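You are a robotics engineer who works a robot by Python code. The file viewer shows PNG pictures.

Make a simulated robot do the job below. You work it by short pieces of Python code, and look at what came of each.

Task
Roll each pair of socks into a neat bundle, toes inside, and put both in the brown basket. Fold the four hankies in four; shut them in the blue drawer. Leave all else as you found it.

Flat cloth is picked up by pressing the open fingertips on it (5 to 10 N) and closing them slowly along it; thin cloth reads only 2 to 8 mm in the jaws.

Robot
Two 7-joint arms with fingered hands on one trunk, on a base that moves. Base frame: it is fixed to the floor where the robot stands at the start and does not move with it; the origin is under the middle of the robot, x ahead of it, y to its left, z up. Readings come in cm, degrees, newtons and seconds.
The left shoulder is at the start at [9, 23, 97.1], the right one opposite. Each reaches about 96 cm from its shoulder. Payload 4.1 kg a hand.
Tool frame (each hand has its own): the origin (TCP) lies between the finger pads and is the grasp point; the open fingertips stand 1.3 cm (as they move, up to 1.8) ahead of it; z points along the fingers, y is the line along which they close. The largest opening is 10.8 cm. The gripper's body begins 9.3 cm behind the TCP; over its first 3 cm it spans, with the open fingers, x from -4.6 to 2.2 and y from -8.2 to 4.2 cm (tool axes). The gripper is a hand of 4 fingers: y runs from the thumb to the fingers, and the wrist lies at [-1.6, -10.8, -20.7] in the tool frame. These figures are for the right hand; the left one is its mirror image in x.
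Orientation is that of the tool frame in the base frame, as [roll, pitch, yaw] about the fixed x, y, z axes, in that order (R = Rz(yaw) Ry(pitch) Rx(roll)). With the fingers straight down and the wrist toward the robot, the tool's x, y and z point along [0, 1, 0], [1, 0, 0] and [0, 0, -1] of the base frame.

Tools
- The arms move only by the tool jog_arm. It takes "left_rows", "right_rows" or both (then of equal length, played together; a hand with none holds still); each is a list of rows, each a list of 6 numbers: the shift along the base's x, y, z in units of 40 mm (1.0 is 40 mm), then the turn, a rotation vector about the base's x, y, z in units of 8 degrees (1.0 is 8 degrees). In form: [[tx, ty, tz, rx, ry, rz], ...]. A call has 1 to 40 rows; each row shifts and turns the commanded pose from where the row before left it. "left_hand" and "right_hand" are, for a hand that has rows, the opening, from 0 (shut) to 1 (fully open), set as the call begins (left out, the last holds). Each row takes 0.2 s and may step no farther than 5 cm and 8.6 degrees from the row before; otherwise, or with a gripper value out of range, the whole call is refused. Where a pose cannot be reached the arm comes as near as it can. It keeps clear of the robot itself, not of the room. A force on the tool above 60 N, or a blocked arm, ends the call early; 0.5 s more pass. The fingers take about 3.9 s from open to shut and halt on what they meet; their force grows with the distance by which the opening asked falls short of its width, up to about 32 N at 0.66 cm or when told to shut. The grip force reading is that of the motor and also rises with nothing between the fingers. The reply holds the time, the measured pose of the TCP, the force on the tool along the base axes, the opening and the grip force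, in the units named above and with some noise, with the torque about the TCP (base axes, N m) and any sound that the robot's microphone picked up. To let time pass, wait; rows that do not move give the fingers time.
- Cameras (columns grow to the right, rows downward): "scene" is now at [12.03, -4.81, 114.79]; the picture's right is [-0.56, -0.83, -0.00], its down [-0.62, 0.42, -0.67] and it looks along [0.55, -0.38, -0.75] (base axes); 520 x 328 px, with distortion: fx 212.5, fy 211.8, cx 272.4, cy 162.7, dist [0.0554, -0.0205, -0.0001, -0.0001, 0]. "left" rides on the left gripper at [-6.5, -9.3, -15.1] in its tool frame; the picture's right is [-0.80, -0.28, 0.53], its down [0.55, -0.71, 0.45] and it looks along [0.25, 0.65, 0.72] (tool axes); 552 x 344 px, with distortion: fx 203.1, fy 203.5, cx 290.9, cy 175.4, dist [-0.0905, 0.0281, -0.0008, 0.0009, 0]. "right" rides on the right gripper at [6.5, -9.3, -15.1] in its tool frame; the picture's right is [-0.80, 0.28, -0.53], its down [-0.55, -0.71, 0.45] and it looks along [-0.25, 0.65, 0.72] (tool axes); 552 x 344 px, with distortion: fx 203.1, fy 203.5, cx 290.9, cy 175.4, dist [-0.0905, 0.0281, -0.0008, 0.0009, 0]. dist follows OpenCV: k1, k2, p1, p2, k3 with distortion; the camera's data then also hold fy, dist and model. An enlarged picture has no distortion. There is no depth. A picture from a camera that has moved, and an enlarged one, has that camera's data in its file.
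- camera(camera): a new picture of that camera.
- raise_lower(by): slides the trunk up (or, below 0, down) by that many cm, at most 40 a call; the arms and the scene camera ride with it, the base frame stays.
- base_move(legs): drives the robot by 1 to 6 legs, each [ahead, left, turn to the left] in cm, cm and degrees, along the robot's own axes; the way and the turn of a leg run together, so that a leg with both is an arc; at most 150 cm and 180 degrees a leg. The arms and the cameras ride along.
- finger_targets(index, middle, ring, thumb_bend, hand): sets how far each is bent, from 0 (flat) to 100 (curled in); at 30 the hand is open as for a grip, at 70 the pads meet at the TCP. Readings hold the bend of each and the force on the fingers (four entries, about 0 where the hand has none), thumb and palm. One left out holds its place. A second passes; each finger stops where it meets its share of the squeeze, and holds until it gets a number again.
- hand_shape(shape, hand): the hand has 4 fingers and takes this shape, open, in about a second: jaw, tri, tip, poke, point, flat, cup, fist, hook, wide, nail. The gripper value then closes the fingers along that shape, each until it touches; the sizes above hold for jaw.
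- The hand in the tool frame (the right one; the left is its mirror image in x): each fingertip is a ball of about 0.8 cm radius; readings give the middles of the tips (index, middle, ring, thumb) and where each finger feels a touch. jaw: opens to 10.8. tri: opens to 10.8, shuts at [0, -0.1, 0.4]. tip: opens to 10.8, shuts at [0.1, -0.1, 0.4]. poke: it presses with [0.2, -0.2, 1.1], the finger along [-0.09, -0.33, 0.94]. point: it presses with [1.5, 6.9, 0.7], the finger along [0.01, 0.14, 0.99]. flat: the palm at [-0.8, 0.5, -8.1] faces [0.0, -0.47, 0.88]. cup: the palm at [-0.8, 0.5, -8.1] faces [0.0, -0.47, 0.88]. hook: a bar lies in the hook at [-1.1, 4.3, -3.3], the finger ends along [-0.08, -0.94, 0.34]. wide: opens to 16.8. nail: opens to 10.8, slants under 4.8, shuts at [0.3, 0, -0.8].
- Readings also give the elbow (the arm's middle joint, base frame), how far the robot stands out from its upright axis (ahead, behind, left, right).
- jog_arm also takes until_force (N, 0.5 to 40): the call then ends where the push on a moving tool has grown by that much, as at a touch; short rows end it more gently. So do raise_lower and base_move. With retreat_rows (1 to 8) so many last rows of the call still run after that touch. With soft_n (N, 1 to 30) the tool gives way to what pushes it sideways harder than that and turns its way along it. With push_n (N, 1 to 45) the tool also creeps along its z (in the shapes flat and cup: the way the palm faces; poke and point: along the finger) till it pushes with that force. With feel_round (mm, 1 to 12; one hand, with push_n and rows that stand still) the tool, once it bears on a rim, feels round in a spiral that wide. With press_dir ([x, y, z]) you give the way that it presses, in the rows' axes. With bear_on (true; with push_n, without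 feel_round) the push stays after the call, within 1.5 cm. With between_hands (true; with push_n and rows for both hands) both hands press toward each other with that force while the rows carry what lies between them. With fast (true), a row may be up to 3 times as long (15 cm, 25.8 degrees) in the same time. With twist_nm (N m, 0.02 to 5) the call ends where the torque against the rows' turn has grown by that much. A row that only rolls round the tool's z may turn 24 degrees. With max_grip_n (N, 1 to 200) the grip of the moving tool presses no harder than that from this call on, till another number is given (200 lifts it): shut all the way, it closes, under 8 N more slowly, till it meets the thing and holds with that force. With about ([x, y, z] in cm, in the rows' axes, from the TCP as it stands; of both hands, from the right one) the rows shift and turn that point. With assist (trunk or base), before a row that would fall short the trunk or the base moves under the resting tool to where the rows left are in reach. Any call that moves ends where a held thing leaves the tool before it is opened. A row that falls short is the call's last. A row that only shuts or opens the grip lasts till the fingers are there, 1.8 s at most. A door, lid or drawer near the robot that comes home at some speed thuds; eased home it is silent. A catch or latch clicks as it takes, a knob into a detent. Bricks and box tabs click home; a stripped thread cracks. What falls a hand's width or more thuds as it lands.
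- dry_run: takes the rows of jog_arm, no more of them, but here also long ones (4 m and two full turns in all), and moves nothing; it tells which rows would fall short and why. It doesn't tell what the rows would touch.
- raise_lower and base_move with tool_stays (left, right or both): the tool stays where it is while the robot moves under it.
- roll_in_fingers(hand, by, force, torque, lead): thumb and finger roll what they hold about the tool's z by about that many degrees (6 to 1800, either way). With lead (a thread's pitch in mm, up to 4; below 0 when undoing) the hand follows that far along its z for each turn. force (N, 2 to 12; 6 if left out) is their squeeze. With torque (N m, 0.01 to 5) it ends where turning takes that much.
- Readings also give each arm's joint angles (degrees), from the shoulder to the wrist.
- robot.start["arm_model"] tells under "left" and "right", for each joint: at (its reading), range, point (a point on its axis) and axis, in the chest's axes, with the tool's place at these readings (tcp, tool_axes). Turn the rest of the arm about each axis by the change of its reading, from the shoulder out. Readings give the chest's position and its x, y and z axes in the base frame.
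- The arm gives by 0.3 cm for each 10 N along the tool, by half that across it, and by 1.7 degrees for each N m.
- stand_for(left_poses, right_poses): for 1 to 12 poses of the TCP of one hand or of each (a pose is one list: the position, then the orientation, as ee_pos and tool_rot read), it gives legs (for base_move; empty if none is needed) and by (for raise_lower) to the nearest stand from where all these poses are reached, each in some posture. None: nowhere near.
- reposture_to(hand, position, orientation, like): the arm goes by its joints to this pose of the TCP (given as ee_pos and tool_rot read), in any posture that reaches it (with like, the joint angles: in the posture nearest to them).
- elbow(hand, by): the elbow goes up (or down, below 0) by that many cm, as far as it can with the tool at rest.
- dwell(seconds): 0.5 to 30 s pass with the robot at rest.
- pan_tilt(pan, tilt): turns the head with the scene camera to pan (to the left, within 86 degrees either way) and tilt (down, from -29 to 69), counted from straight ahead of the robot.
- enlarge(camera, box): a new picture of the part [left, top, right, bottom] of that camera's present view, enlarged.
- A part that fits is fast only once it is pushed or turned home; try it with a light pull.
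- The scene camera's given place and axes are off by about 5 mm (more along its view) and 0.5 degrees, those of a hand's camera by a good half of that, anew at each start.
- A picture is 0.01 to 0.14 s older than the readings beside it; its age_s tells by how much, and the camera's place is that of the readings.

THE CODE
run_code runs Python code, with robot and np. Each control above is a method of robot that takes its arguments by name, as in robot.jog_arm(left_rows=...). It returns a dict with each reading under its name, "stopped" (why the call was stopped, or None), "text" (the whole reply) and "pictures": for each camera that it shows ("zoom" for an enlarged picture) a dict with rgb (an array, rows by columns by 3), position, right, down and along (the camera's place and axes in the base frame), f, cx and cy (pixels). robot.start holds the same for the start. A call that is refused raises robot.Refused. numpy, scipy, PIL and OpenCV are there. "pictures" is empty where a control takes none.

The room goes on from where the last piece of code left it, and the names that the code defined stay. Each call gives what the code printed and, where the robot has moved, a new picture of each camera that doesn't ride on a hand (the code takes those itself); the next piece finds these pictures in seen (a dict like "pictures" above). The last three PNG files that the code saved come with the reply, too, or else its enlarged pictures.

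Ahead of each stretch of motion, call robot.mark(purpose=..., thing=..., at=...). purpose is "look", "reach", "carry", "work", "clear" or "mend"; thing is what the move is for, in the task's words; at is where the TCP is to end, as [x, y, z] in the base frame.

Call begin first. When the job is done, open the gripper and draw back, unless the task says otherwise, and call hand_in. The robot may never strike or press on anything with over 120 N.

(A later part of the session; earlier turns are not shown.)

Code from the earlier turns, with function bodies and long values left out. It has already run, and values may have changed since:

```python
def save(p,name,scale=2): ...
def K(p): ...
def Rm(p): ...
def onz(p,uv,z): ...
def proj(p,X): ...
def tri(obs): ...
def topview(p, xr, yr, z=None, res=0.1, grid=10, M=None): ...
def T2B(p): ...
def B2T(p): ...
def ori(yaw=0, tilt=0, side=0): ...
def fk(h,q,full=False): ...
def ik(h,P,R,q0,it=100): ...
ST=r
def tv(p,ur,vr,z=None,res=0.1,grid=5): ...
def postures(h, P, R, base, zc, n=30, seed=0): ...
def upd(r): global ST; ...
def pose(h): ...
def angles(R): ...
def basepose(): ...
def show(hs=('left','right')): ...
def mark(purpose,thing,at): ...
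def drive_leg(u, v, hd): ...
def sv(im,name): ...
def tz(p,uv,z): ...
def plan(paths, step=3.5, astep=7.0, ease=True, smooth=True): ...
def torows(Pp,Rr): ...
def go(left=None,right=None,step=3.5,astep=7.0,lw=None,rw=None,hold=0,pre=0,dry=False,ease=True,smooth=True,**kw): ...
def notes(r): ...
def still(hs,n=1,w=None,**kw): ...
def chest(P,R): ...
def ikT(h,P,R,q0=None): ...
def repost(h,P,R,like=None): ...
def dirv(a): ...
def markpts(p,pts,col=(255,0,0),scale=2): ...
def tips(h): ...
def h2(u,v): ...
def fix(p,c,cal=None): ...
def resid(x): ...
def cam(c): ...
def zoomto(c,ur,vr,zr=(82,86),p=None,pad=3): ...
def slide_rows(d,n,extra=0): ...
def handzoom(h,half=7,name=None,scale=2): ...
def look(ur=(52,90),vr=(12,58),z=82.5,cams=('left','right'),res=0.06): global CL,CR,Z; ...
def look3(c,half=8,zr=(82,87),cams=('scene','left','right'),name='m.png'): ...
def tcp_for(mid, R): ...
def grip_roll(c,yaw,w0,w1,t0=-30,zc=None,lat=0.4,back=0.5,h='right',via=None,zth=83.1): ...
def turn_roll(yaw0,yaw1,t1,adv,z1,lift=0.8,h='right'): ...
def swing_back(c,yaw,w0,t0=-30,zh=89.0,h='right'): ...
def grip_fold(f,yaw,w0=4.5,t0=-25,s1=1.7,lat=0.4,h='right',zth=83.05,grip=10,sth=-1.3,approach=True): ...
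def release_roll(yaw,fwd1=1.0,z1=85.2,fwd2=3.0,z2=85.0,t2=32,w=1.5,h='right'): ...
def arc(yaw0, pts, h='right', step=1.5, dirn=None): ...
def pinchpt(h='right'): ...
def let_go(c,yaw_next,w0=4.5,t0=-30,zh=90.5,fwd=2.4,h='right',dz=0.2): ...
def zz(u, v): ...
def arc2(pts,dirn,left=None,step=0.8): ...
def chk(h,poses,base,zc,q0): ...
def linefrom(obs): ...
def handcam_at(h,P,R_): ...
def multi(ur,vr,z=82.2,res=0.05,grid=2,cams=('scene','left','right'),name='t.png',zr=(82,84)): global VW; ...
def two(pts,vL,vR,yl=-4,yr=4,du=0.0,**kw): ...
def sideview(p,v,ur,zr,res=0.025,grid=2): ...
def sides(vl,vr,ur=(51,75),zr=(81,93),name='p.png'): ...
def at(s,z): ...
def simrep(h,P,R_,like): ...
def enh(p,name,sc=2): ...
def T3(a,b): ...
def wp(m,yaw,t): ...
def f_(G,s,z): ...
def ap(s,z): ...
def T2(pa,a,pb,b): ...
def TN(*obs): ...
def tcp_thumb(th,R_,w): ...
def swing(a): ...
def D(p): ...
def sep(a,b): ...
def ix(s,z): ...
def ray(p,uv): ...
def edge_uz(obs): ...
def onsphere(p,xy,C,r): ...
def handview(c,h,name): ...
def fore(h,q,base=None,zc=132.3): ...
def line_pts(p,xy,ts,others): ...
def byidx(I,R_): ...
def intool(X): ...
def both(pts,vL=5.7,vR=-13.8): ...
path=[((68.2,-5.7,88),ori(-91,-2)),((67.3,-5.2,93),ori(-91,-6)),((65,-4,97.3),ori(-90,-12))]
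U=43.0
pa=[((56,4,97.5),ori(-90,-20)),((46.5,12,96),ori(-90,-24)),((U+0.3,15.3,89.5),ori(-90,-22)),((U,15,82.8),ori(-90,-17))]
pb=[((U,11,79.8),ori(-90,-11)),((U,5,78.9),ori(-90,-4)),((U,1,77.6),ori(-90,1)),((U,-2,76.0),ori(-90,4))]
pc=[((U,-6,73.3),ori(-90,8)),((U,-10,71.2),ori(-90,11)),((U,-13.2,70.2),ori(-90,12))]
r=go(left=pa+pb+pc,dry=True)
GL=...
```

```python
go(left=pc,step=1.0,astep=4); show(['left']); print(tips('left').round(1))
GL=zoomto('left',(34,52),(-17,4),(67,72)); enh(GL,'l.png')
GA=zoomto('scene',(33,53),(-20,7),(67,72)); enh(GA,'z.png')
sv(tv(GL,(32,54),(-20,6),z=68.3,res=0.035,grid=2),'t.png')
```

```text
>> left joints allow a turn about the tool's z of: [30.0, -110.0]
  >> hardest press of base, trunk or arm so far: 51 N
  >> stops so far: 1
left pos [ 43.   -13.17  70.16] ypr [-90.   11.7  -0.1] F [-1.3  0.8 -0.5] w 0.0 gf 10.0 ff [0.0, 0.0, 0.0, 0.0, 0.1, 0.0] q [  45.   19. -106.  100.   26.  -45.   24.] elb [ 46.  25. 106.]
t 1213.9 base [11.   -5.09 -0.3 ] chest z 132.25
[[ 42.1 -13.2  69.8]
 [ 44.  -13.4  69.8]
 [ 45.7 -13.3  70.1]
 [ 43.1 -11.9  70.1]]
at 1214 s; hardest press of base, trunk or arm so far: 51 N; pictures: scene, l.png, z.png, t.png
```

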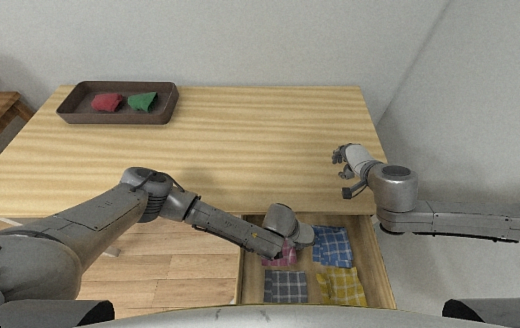

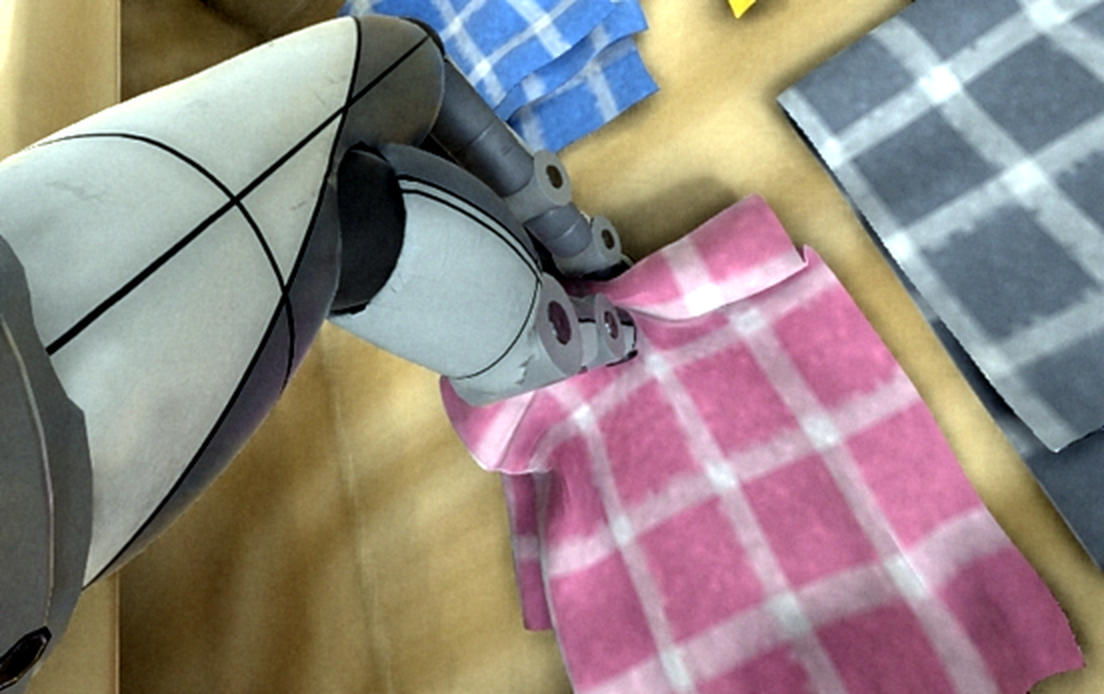

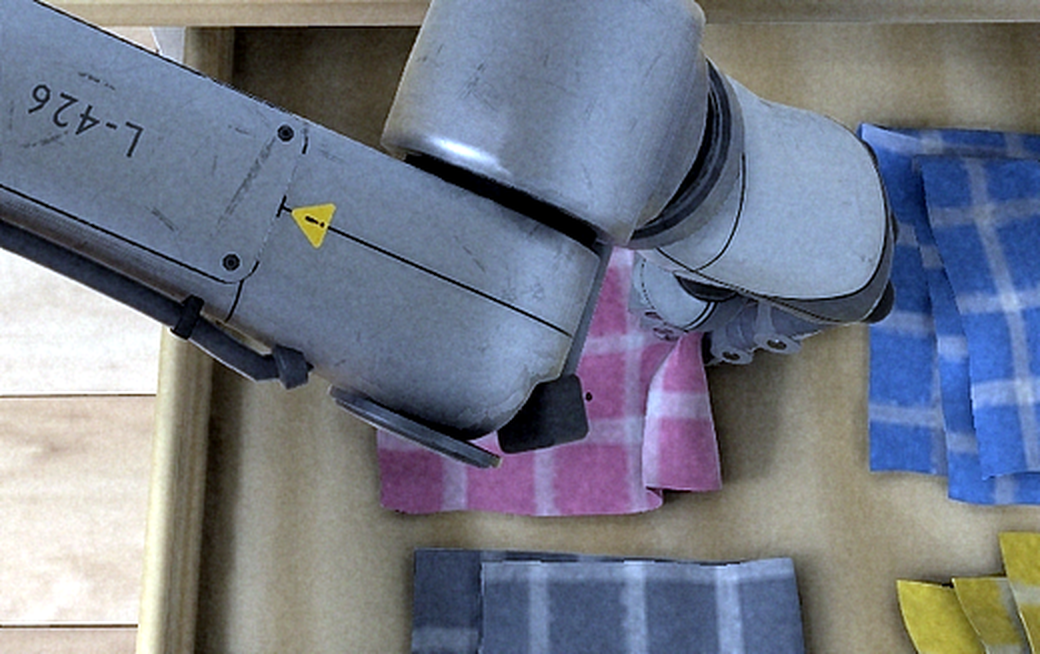

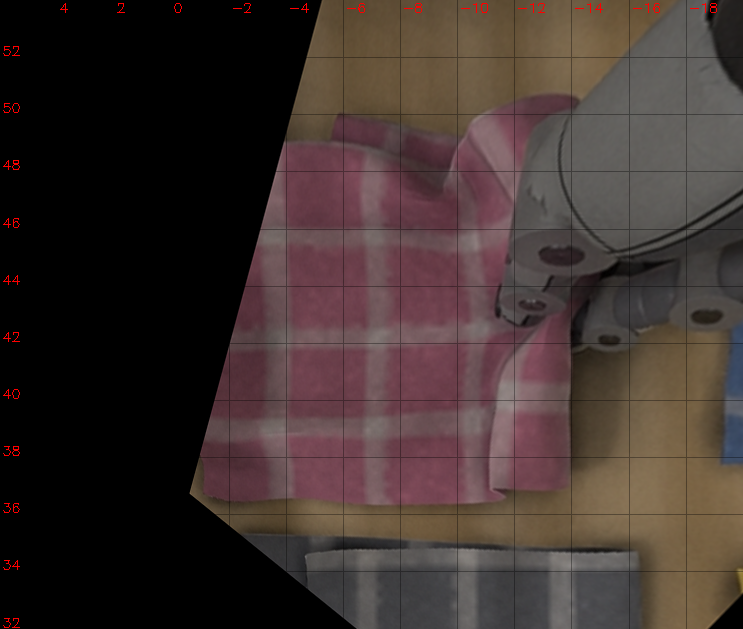

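```python
go(left=[((U+0.1,-13.8,69.65),ori(-90,8))],step=0.6,astep=3)
mark('clear','pink hanky',(U+0.1,-15.3,70))
go(left=[((U+0.1,-15.3,70.0),ori(-90,-4))],step=0.35,astep=3,lw=2.8,ease=False,hold=1)
show(['left']); print(tips('left').round(1))
GL=zoomto('left',(34,52),(-19,0),(67,72)); enh(GL,'l.png')
sv(tv(GL,(32,54),(-22,4),z=68.4,res=0.035,grid=2),'t.png')
```

```text
>> left joints allow a turn about the tool's z of: [30.0, -110.0]
  >> hardest press of base, trunk or arm so far: 51 N
  >> stops so far: 1
  >> left joints allow a turn about the tool's z of: [50.0, -100.0]
  >> hardest press of base, trunk or arm so far: 51 N
  >> stops so far: 1
left pos [ 43.13 -15.29  69.97] ypr [-90.   -4.1   0. ] F [-1.   1.  -1.2] w 2.86 gf 0.0 ff [0.0, 0.0, 0.0, 0.1, 0.0, 0.1] q [  37.   23. -101.   97.   18.  -28.   21.] elb [ 42.  28. 103.]
t 1216.7 base [11.   -5.09 -0.3 ] chest z 132.25
[[ 42.2 -17.5  69.8]
 [ 44.2 -17.6  69.8]
 [ 45.8 -17.6  70. ]
 [ 43.3 -13.   69.5]]
at 1217 s; hardest press of base, trunk or arm so far: 51 N; pictures: scene, l.png, t.png
```

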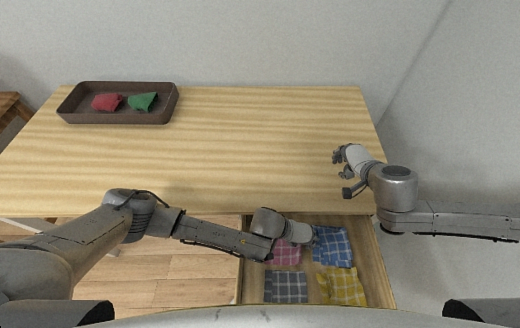

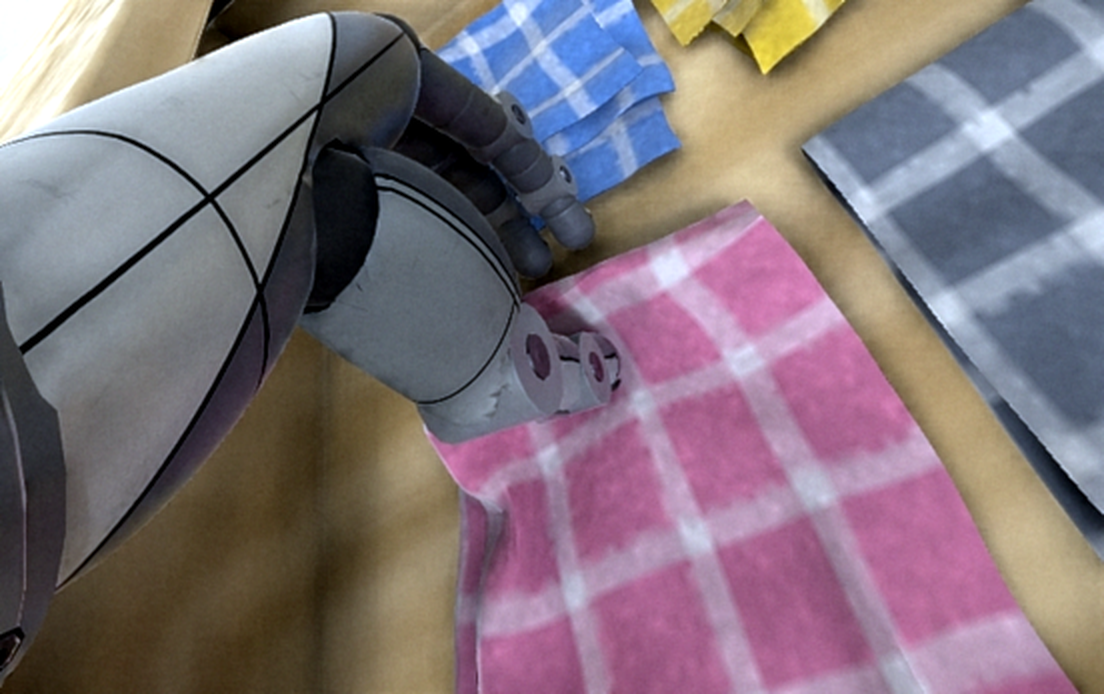

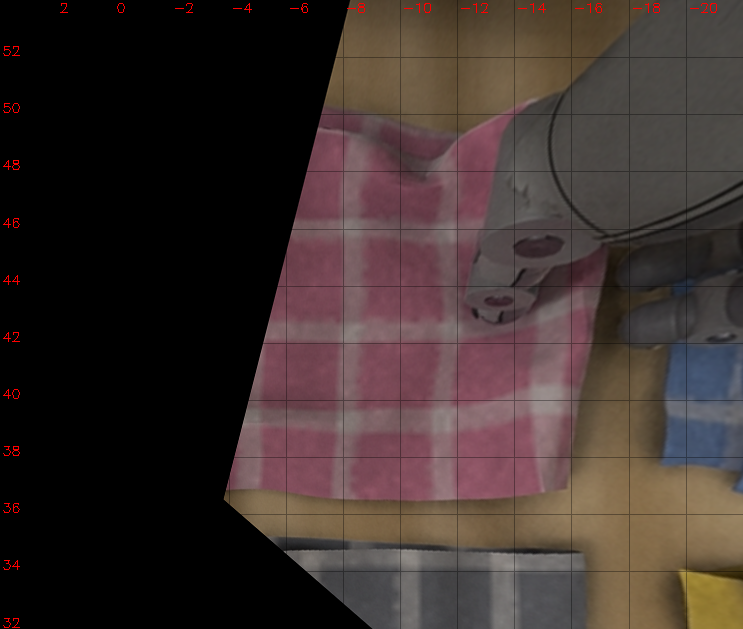

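```python
path=[((43,-15,74),ori(-90,-6)),((41.5,-8,82),ori(-88,-14)),((35,8,86),ori(-78,-25))]
r=go(left=path,dry=True)
if 'every row' in r['text']:
    mark('clear','pink hanky',(35,8,86))
    go(left=path,step=2.5,astep=5); show(['left'])
    pLz=zoomto('left',(34,53),(-19,1),(67,71)); enh(pLz,'lz.png')
    pSz=zoomto('scene',(24,54),(-40,7),(67,71)); enh(pSz,'sz.png')
    pS2=zoomto('scene',(34,54),(-20,2),(67,71))
    sv(tv(pS2,(34,54),(-20,2),z=68.4,res=0.03,grid=2),'t.png')
```

```text
11 rows; every row is in reach
left fingertips at the last pose, as now bent (base frame): [[34.8, -3.8, 86.5], [36.7, -4.0, 86.5], [38.4, -4.0, 86.9], [36.1, 0.2, 84.7]]
  >> left joints allow a turn about the tool's z of: [200.0, -110.0]
  >> hardest press of base, trunk or arm so far: 51 N
  >> stops so far: 1
left pos [35.    7.96 85.96] ypr [-78.  -24.9  -0.1] F [-0.2 -1.7  0. ] w 2.86 gf 0.0 ff [0.0, 0.0, 0.0, 0.0, 0.0, 0.1] q [  3.  69. -77. 130.  -4.  -1.  20.] elb [ 20.  53. 116.]
t 1220.8 base [11.   -5.09 -0.3 ] chest z 132.31
at 1221 s; hardest press of base, trunk or arm so far: 51 N; pictures: scene, lz.png, sz.png, t.png
```

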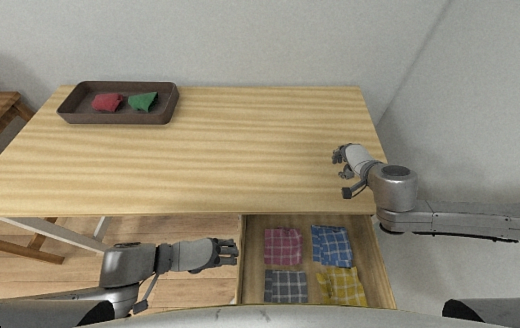

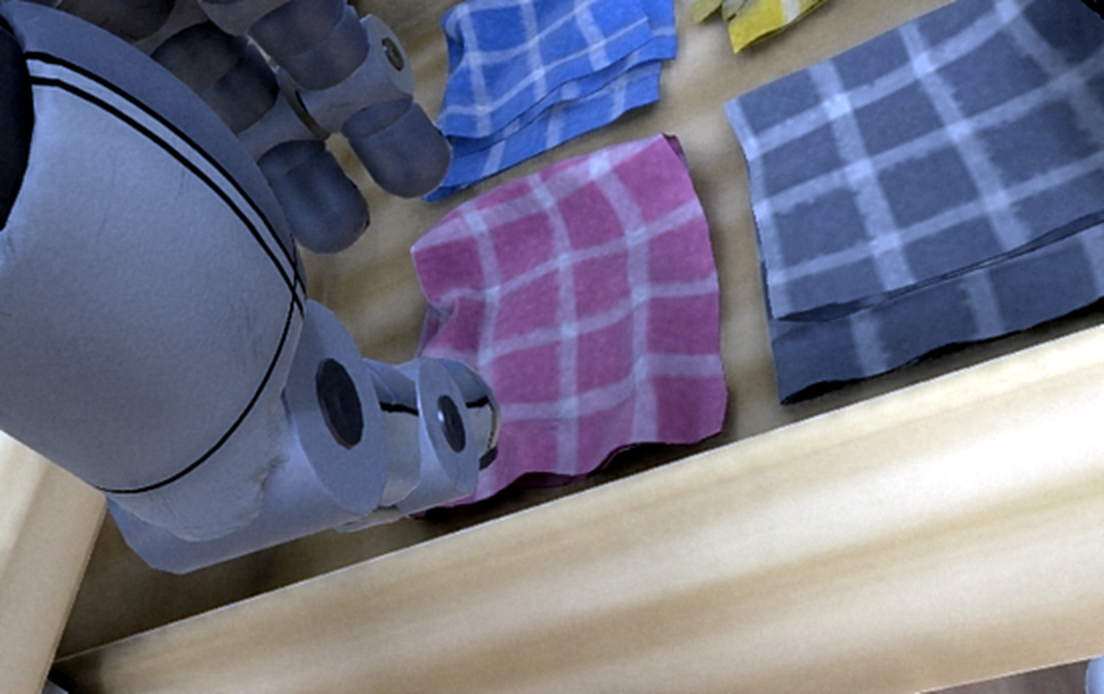

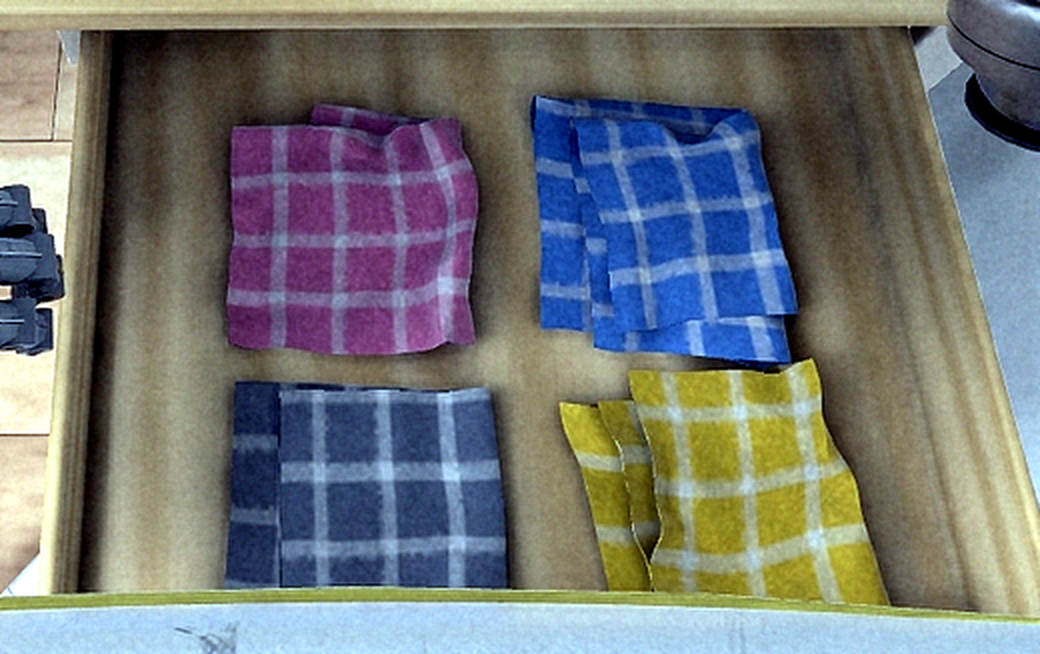

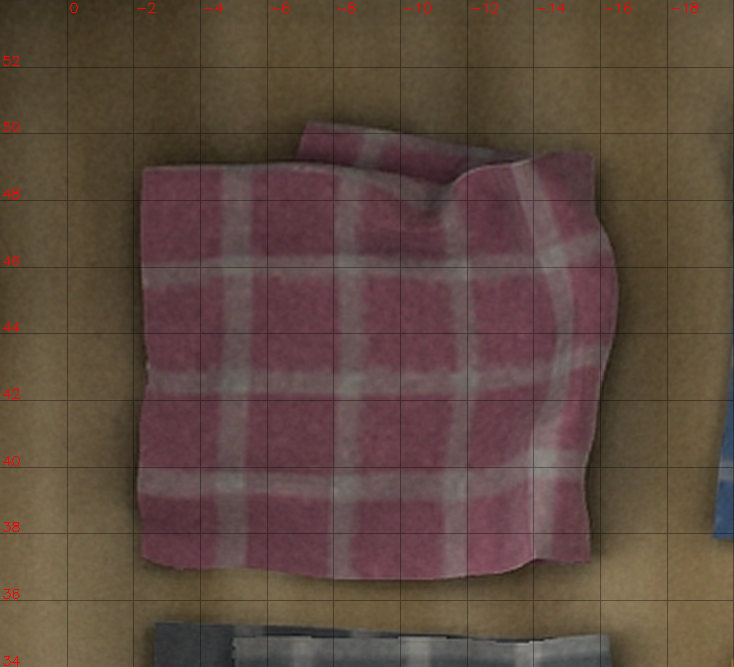

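```python
for nm,o in [('far right',((pSz,(458,119)),(pLz,(412,248)))),('x fold mid',((pSz,(455,230)),(pLz,(540,195)))),('x fold near',((pSz,(447,287)),(pLz,(602,165)))),('x mid',((pSz,(340,241)),(pLz,(568,330)))),('near left',((pSz,(229,343)),(pLz,(721,432)))),('x left',((pSz,(279,298)),(pLz,(640,385)))),('near right',((pSz,(473,343)),(pLz,(664,135))))]:
    print(nm,TN(*o))
Rp=ori(-45,-45)
app=[((26,13,86.5),ori(-68,-31)),((17.5,12,83),ori(-54,-40)),((14.8,6.5,76.5),Rp),((15.3,2.5,73.2),Rp)]
push=[((20,2,73),Rp),((35,2,73),Rp),((48,2,73),Rp)]
chk('left',app+push,basepose(),132.3,ST['left_joint angles'])
r=go(left=app+push,dry=True)
pD=cam('left'); enh(pD,'l.png')
```

```text
far right (array([ 49.3, -15.5,  69.4]), [0.2, 0.2])
x fold mid (array([ 42.8, -14.9,  69.6]), [0.03, 0.03])
x fold near (array([ 39.6, -14.2,  70.2]), [0.09, 0.09])
x mid (array([42.5, -8.5, 68.2]), [0.1, 0.1])
near left (array([37.2, -2.3, 68. ]), [0.08, 0.08])
x left (array([39.6, -5. , 68.1]), [0.05, 0.05])
near right (array([ 37.1, -15.4,  69.4]), [0.07, 0.07])
l [26.  13.  86.5] [-68. -31.   0.] q [-36.  68. -52. 129.  -8.  14.  10.] e 0.0 elb [  3.  52. 120.] wr [20. 32. 99.]
l [17.5 12.  83. ] [-54. -40.  -0.] q [-54.  52. -45. 114.  -6.  35.  -5.] e 0.0 elb [ -9.  44. 119.] wr [ 6. 30. 92.]
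l [14.8  6.5 76.5] [-45. -45.  -0.] q [-53.  35. -48.  97.  -4.  46. -13.] e 0.0 elb [-12.  35. 113.] wr [ 0. 23. 83.]
l [15.3  2.5 73.2] [-45. -45.  -0.] q [-49.  29. -51.  90.  -4.  45. -15.] e 0.0 elb [-11.  32. 109.] wr [ 1. 19. 80.]
l [20  2 73] [-45. -45.  -0.] q [-45.  28. -50.  93.  -3.  40. -12.] e 0.0 elb [ -9.  32. 107.] wr [ 5. 19. 80.]
l [35  2 73] [-45. -45.  -0.] q [-32.  27. -47.  96.  -1.  27.  -4.] e 0.0 elb [ -1.  33. 102.] wr [20. 19. 80.]
l [48  2 73] [-45. -45.  -0.] q [-17.  26. -46.  92.   3.  20.   3.] e 0.0 elb [ 8. 33. 98.] wr [33. 19. 80.]
21 rows; every row is in reach
left fingertips at the last pose, as now bent (base frame): [[46.9, -13.0, 74.3], [48.6, -12.1, 74.3], [50.0, -11.1, 74.6], [46.2, -9.7, 71.2]]
at 1221 s; hardest press of base, trunk or arm so far: 51 N; pictures: scene, l.png
```

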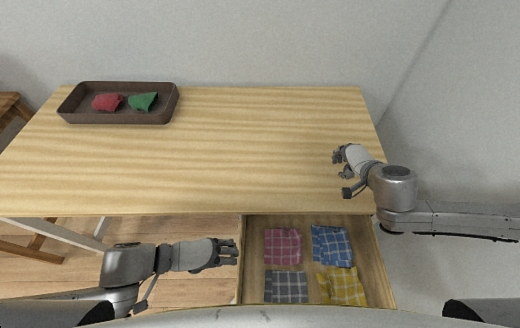

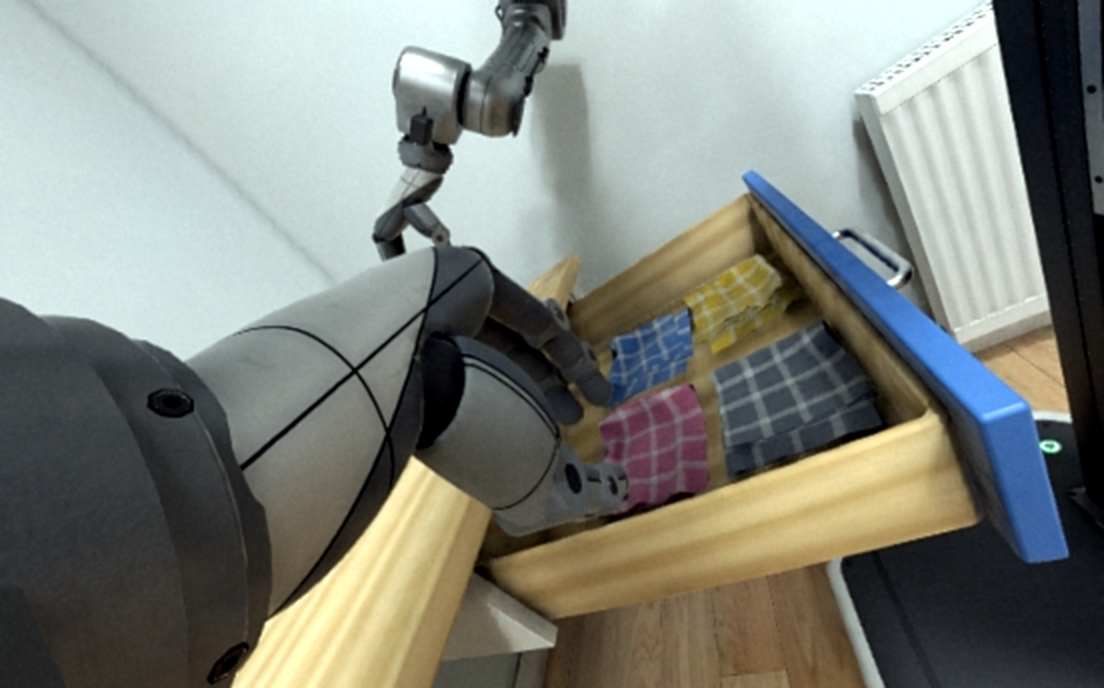

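```python
def onplane(p,xy,ax,val):
    o=B2T(np.array(p['position'])); d=B2T(ray(p,h2(*xy))[0]); return (o+d*(val-o[ax])/d[ax]).round(1)
for z in (77.5,78,78.4):
    print(z,'front top left',onplane(pD,(1028,402),2,z),'back top left',onplane(pD,(975,418),2,z),'front top right',onplane(pD,(752,171),2,z))
for u in (19.0,19.7): print('front bottom left',onplane(pD,(1066,557),0,u),'top',onplane(pD,(1028,402),0,u))
print('side wall bottom',onplane(pD,(975,522),1,6.8),'top',onplane(pD,(935,412),1,6.8))
```

```text
77.5 front top left [18.7  6.9 77.5] back top left [20.5  6.9 77.5] front top right [ 19.  -45.8  77.5]
78 front top left [18.9  7.3 78. ] back top left [20.7  7.3 78. ] front top right [ 19.1 -44.   78. ]
78.4 front top left [19.1  7.6 78.4] back top left [20.8  7.6 78.4] front top right [ 19.3 -42.5  78.4]
front bottom left [19.   7.5 65.9] top [19.   7.5 78.3]
front bottom left [19.7  8.9 69.1] top [19.7  9.  80.2]
side wall bottom [21.8  6.8 69.5] top [21.8  6.8 78.6]
at 1221 s; hardest press of base, trunk or arm so far: 51 N; pictures: none, as the robot has not moved
```

```python
Rp=ori(-45,-48)
app=[((26,13,86.5),ori(-68,-31)),((16.5,12.5,83.5),ori(-54,-41)),((13.6,7.5,77),Rp),((13.7,2.8,72.2),Rp)]
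push1=[((15.2,2,71.8),Rp),((22,2,71.8),Rp)]
r=go(left=app+push1+[((46.8,2,71.8),Rp)],dry=True)
if 'every row' in r['text']:
    mark('reach','blue drawer',(14.8,2,71.8))
    r=go(left=app,step=2.5,astep=5); show(['left']); print(tips('left').round(1))
    if not r.get('stopped'):
        mark('work','blue drawer',(46.5,2,71.8))
        r=go(left=push1,step=0.7,until_force=22); show(['left'])
    pD=cam('left'); enh(pD,'l.png')
```

```text
21 rows; every row is in reach
left fingertips at the last pose, as now bent (base frame): [[45.7, -12.7, 73.2], [47.4, -11.7, 73.2], [48.8, -10.8, 73.5], [45.1, -9.5, 69.9]]
  >> left joints allow a turn about the tool's z of: [100.0, -20.0]
  >> hardest press of base, trunk or arm so far: 51 N
  >> stops so far: 1
left pos [13.66  2.71 72.24] ypr [-45.6 -48.2   0.5] F [-1.2 -0.5 -0.4] w 2.86 gf 0.0 ff [0.1, 0.0, 0.1, 0.1, 0.0, 0.0] q [-46.  29. -54.  84.  -1.  53. -18.] elb [-10.  32. 108.]
t 1224.6 base [11.   -5.09 -0.3 ] chest z 132.31
[[14.2  0.8 73.6]
 [15.7  2.2 73.7]
 [16.7  3.5 73.9]
 [12.8  3.8 70.3]]
  >> left_touch: [-, -, [3.5, 3.91, -0.87], -]
  >> left joints allow a turn about the tool's z of: [200.0, -10.0]
  >> hardest press of base, trunk or arm so far: 51 N
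  >> stops so far: 1
left pos [21.91  1.97 71.8 ] ypr [-44.9 -47.9   0.1] F [-8.  -1.8 -0.2] w 2.86 gf 0.1 ff [0.0, 0.0, 4.5, 0.0, 0.0, 0.1] q [-41.  28. -52.  88.  -0.  44. -13.] elb [ -7.  32. 106.]
t 1228.5 base [11.   -5.09 -0.3 ] chest z 132.31
at 1229 s; hardest press of base, trunk or arm so far: 51 N; pictures: scene, l.png
```

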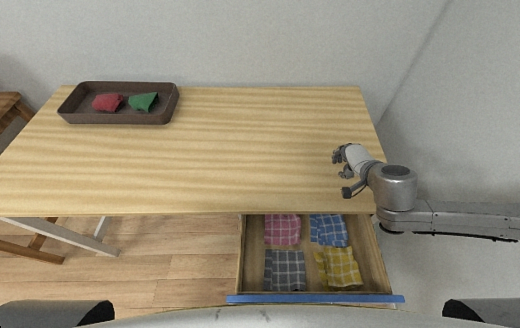

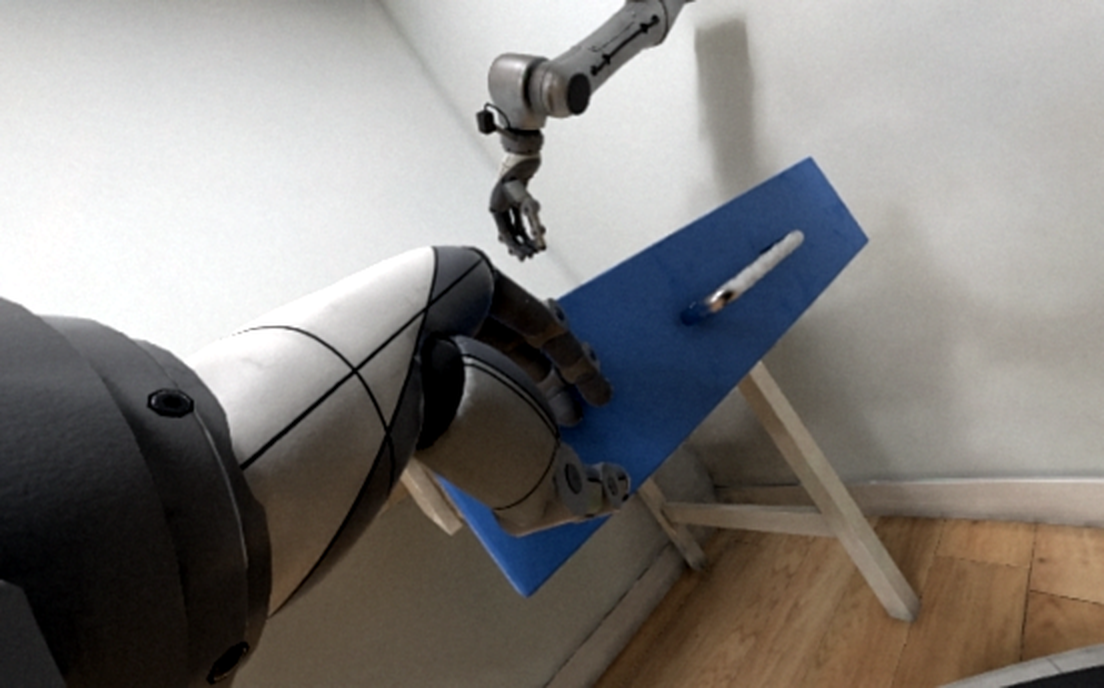

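```python
pSz=zoomto('scene',(26,56),(-40,7),(67,71)); enh(pSz,'sz.png')
r=go(left=[((43.0,2,71.8),Rp)],step=1.2); show(['left'])
if not r.get('stopped'):
    r=go(left=[((48.0,2,71.8),Rp)],step=0.25,ease=False,until_force=8); show(['left']); print(r['text'][:500])
pD=cam('left'); enh(pD,'l.png')
pS=zoomto('scene',(40,58),(-46,12),(70,83)); enh(pS,'s.png')
```

```text
>> left_touch: [-, -, [3.39, 3.96, -0.81], -]
  >> left joints allow a turn about the tool's z of: [140.0, -60.0]
  >> hardest press of base, trunk or arm so far: 51 N
  >> stops so far: 1
left pos [43.09  2.04 71.78] ypr [-45.  -47.8  -0. ] F [-6.1 -1.4 -2.3] w 2.86 gf 0.1 ff [0.0, 0.0, 4.0, 0.0, 0.1, 0.0] q [-21.  26. -48.  90.   4.  29.  -1.] elb [ 5. 33. 99.]
t 1232.8 base [11.   -5.09 -0.3 ] chest z 132.31
STOPPED: stopped in row 20 (left hand): the force on the tool changed by as much as was asked; the commanded pose now lies on the row's line, as far along as the tool got
  >> left_touch: [-, -, [3.51, 3.87, -0.86], -]
  >> left joints allow a turn about the tool's z of: [140.0, -60.0]
  >> heard: thud
  >> hardest press of base, trunk or arm so far: 51 N
  >> stops so far: 1
  >> stopped in row 20 (left hand): the force on the tool changed by as much as was asked; the commanded pose now lies on the row's line, as far along as the tool got
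left pos [47.39  2.06 71.77] ypr [-45.2 -48.4   0.3] F [-9.  -2.5 -0.8] w 2.86 gf 0.1 ff [0.0, 0.0, 6.4, 0.0, 0.1, 0.0] q [-16.  25. -48.  87.   5.  28.   1.] elb [ 9. 33. 98.]
t 1237.3 base [11.   -5.09 -0.3 ] chest z 132.31
time_s: 1237.3
left_ee_pos: [46.2, -10.76, 71.77]
left_tool_rot: [131.6, -0.2, 29.4]
left_wrist_force: [-9.3, 0.0, -0.8]
left_ft_torque: [-0.07, -0.38, 0.56]
left_gripper_width: 2.86
left_gripper_force: 0.1
left_shape: jaw
left_bend: [60.0, 60.0, 60.0, 60.0]
left_finger forces: [0.0, 0.0, 6.4, 0.0, 0.1, 0.0]
left_fingertips: [[-0.94, 2.15, 0.37], [1.11, 2.24, 0.37], [2.83, 2.16, 0.06], [0.12, -2.32, 0.27]]
left_touch: [-, -, [3.51, 3.87, -0.86], -]
left_joint angles: [-16.0, 25.3, -47.5, 86.9, 4
at 1237 s; hardest press of base, trunk or arm so far: 51 N; pictures: scene, sz.png, l.png, s.png
```

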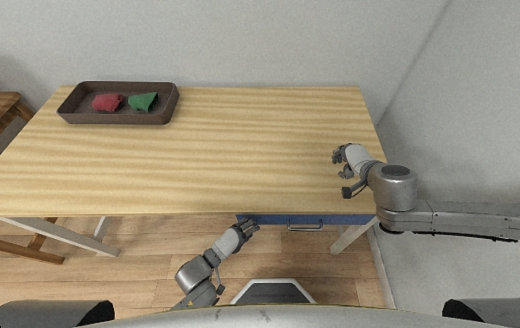

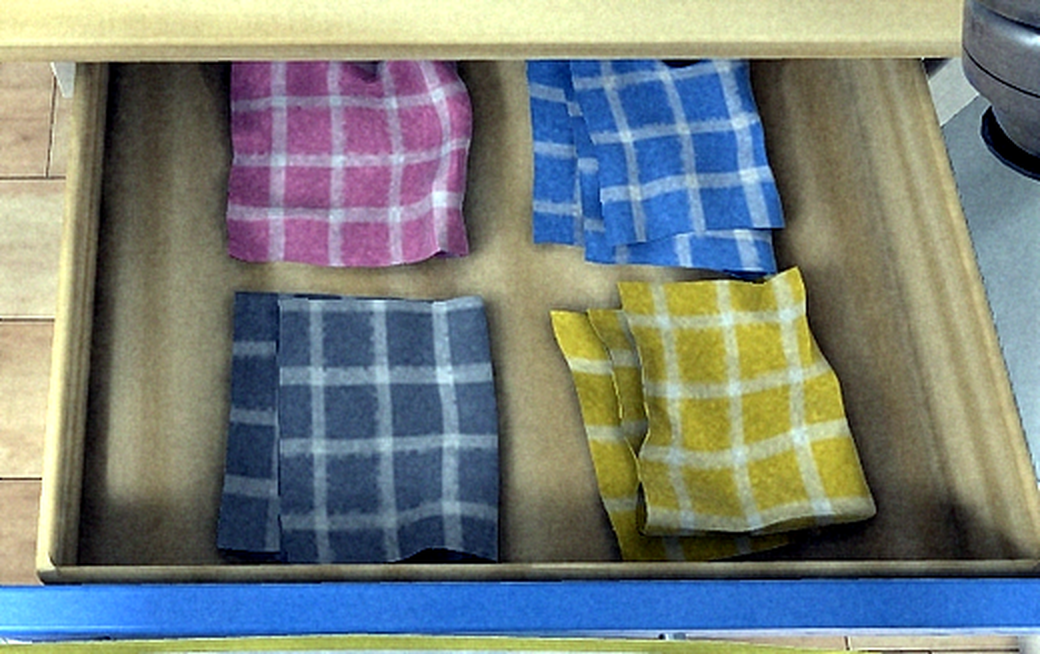

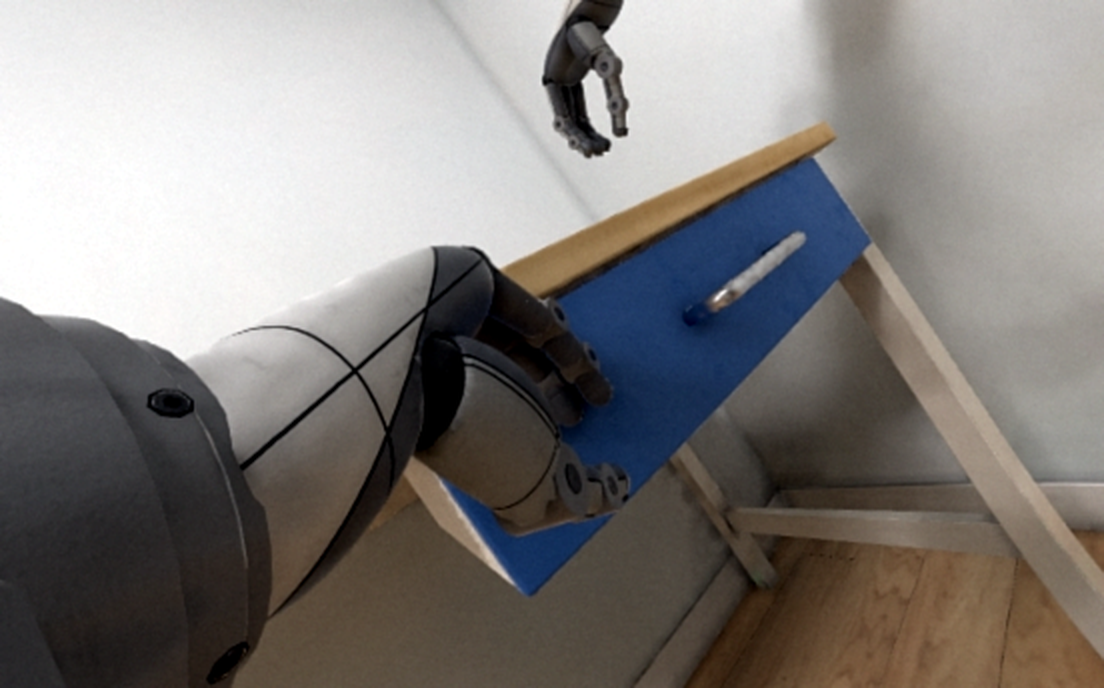

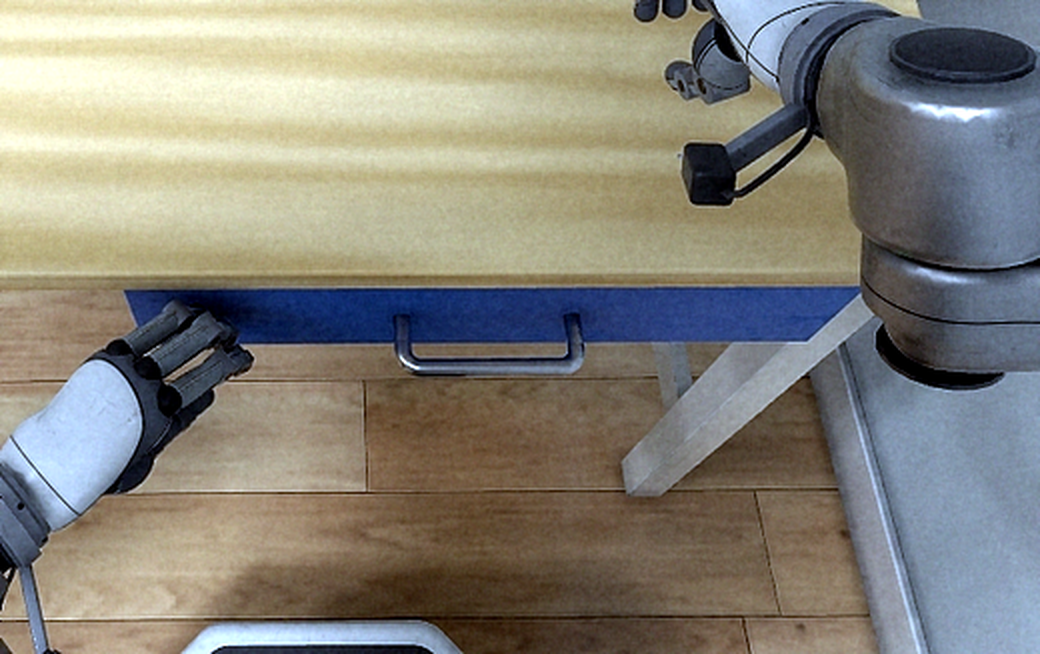

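```python
print('bar',onplane(pS,(490,366),2,72.66))
L=[((43.5,4,72.8),Rp),((37,10,79),ori(-45,-42)),((35,16,88),ori(-42,-34))]
R_=[((61.3,-25.5,95.5),ori(9,-16)),((62,-24.5,98),ori(9,-16)),((63,-23,101),ori(9,-16))]
chk('right',R_,basepose(),132.3,ST['right_joint angles'])
r=go(left=L,right=R_,dry=True)
if 'every row' in r['text']:
    mark('clear','blue drawer',(35,16,88))
    go(left=L,right=R_,step=1.5,astep=4,lw=10.8,rw=10.8,hold=2); show(['left','right'])
pS=zoomto('scene',(40,58),(-46,12),(70,83)); enh(pS,'s.png')
print('bar',onplane(pS,(490,366),2,72.66))
pB=fix(robot.enlarge(camera='scene',box=[52,72,184,130])['pictures']['zoom'],'scene'); save(pB,'b.png',2)
p=cam('scene'); save(p,'all.png',2)
```

```text
bar [ 47.8 -17.   72.7]
r [ 61.3 -25.5  95.5] [  9. -16.   0.] q [ 32.  65. -77. 133. -12. -66.  91.] e 0.0 elb [ 34. -61. 118.] wr [ 46. -30. 112.]
r [ 62.  -24.5  98. ] [  9. -16.   0.] q [ 35.  64. -77. 136.  -8. -69.  90.] e 0.0 elb [ 36. -60. 119.] wr [ 46. -29. 115.]
r [ 63 -23 101] [  9. -16.   0.] q [ 39.  63. -76. 138.  -3. -73.  88.] e 0.0 elb [ 38. -59. 120.] wr [ 47. -27. 118.]
9 rows; every row is in reach
left fingertips at the last pose, as now bent (base frame): [[38.5, 3.8, 88.9], [40.1, 4.8, 88.9], [41.5, 6.0, 89.2], [37.3, 7.5, 86.5]]
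right fingertips at the last pose, as now bent (base frame): [[56.8, -38.4, 101.2], [56.5, -40.2, 101.2], [56.3, -41.9, 101.5], [52.5, -38.9, 100.1]]
  >> left_mean force: [-1.26, -1.42, -2.51]
  >> right_mean force: [2.73, -0.51, 0.15]
  >> left joints allow a turn about the tool's z of: [110.0, -70.0]
  >> right joints allow a turn about the tool's z of: [40.0, -90.0]
  >> hardest press of base, trunk or arm so far: 51 N
  >> stops so far: 1
left pos [35.17 16.01 88.01] ypr [-41.5 -34.   -0.5] F [-0.6 -1.7 -2.5] w 10.29 gf 0.1 ff [0.1, 0.0, 0.0, 0.0, 0.0, 0.0] q [-46.  51. -32. 131.   1.   7.   9.] elb [ -6.  45. 115.]
right pos [ 63.07 -22.96 100.99] ypr [  9.1 -16.2   0. ] F [2.8 0.4 0.3] w 10.58 gf 0.1 ff [0.1, 0.1, 0.0, 0.0, 0.0, 0.1] q [ 39.  63. -76. 139.  -3. -74.  88.] elb [ 38. -60. 119.]
t 1241.7 base [11.   -5.09 -0.3 ] chest z 132.23
bar [ 47.8 -17.1  72.7]
at 1242 s; hardest press of base, trunk or arm so far: 51 N; pictures: scene, s.png, b.png, all.png
```

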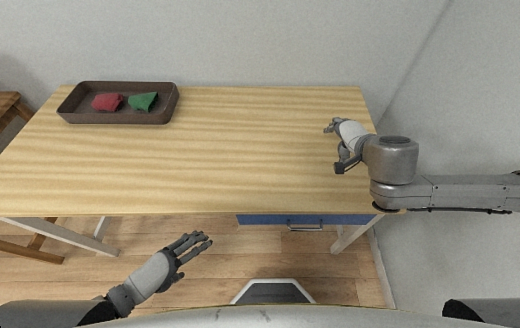

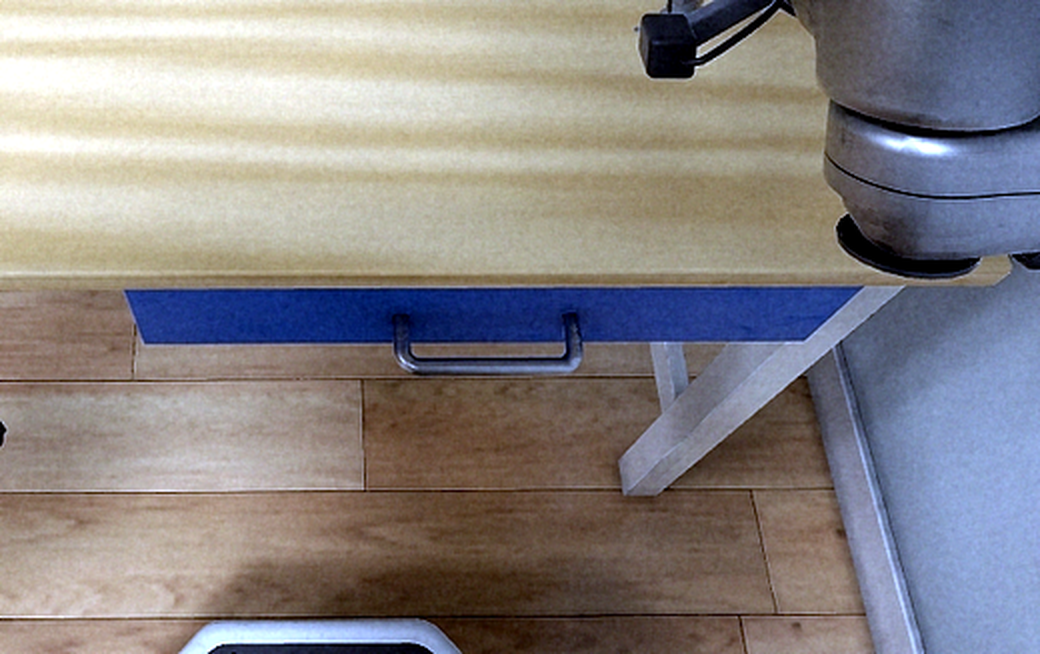

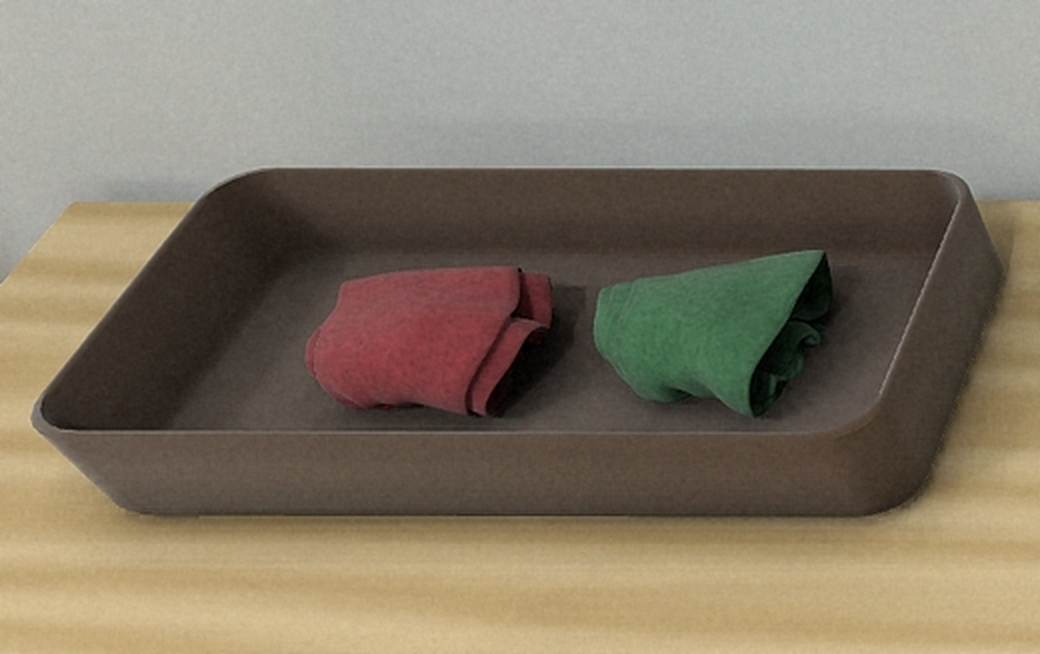

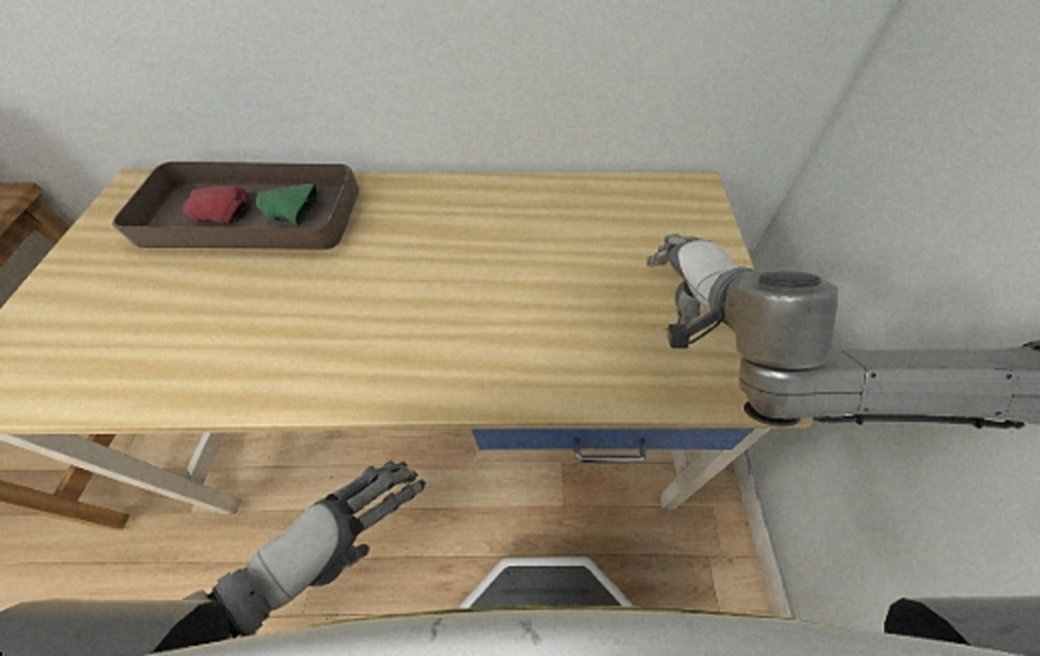

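Request:
hand_in()

```text
Handed in.
```

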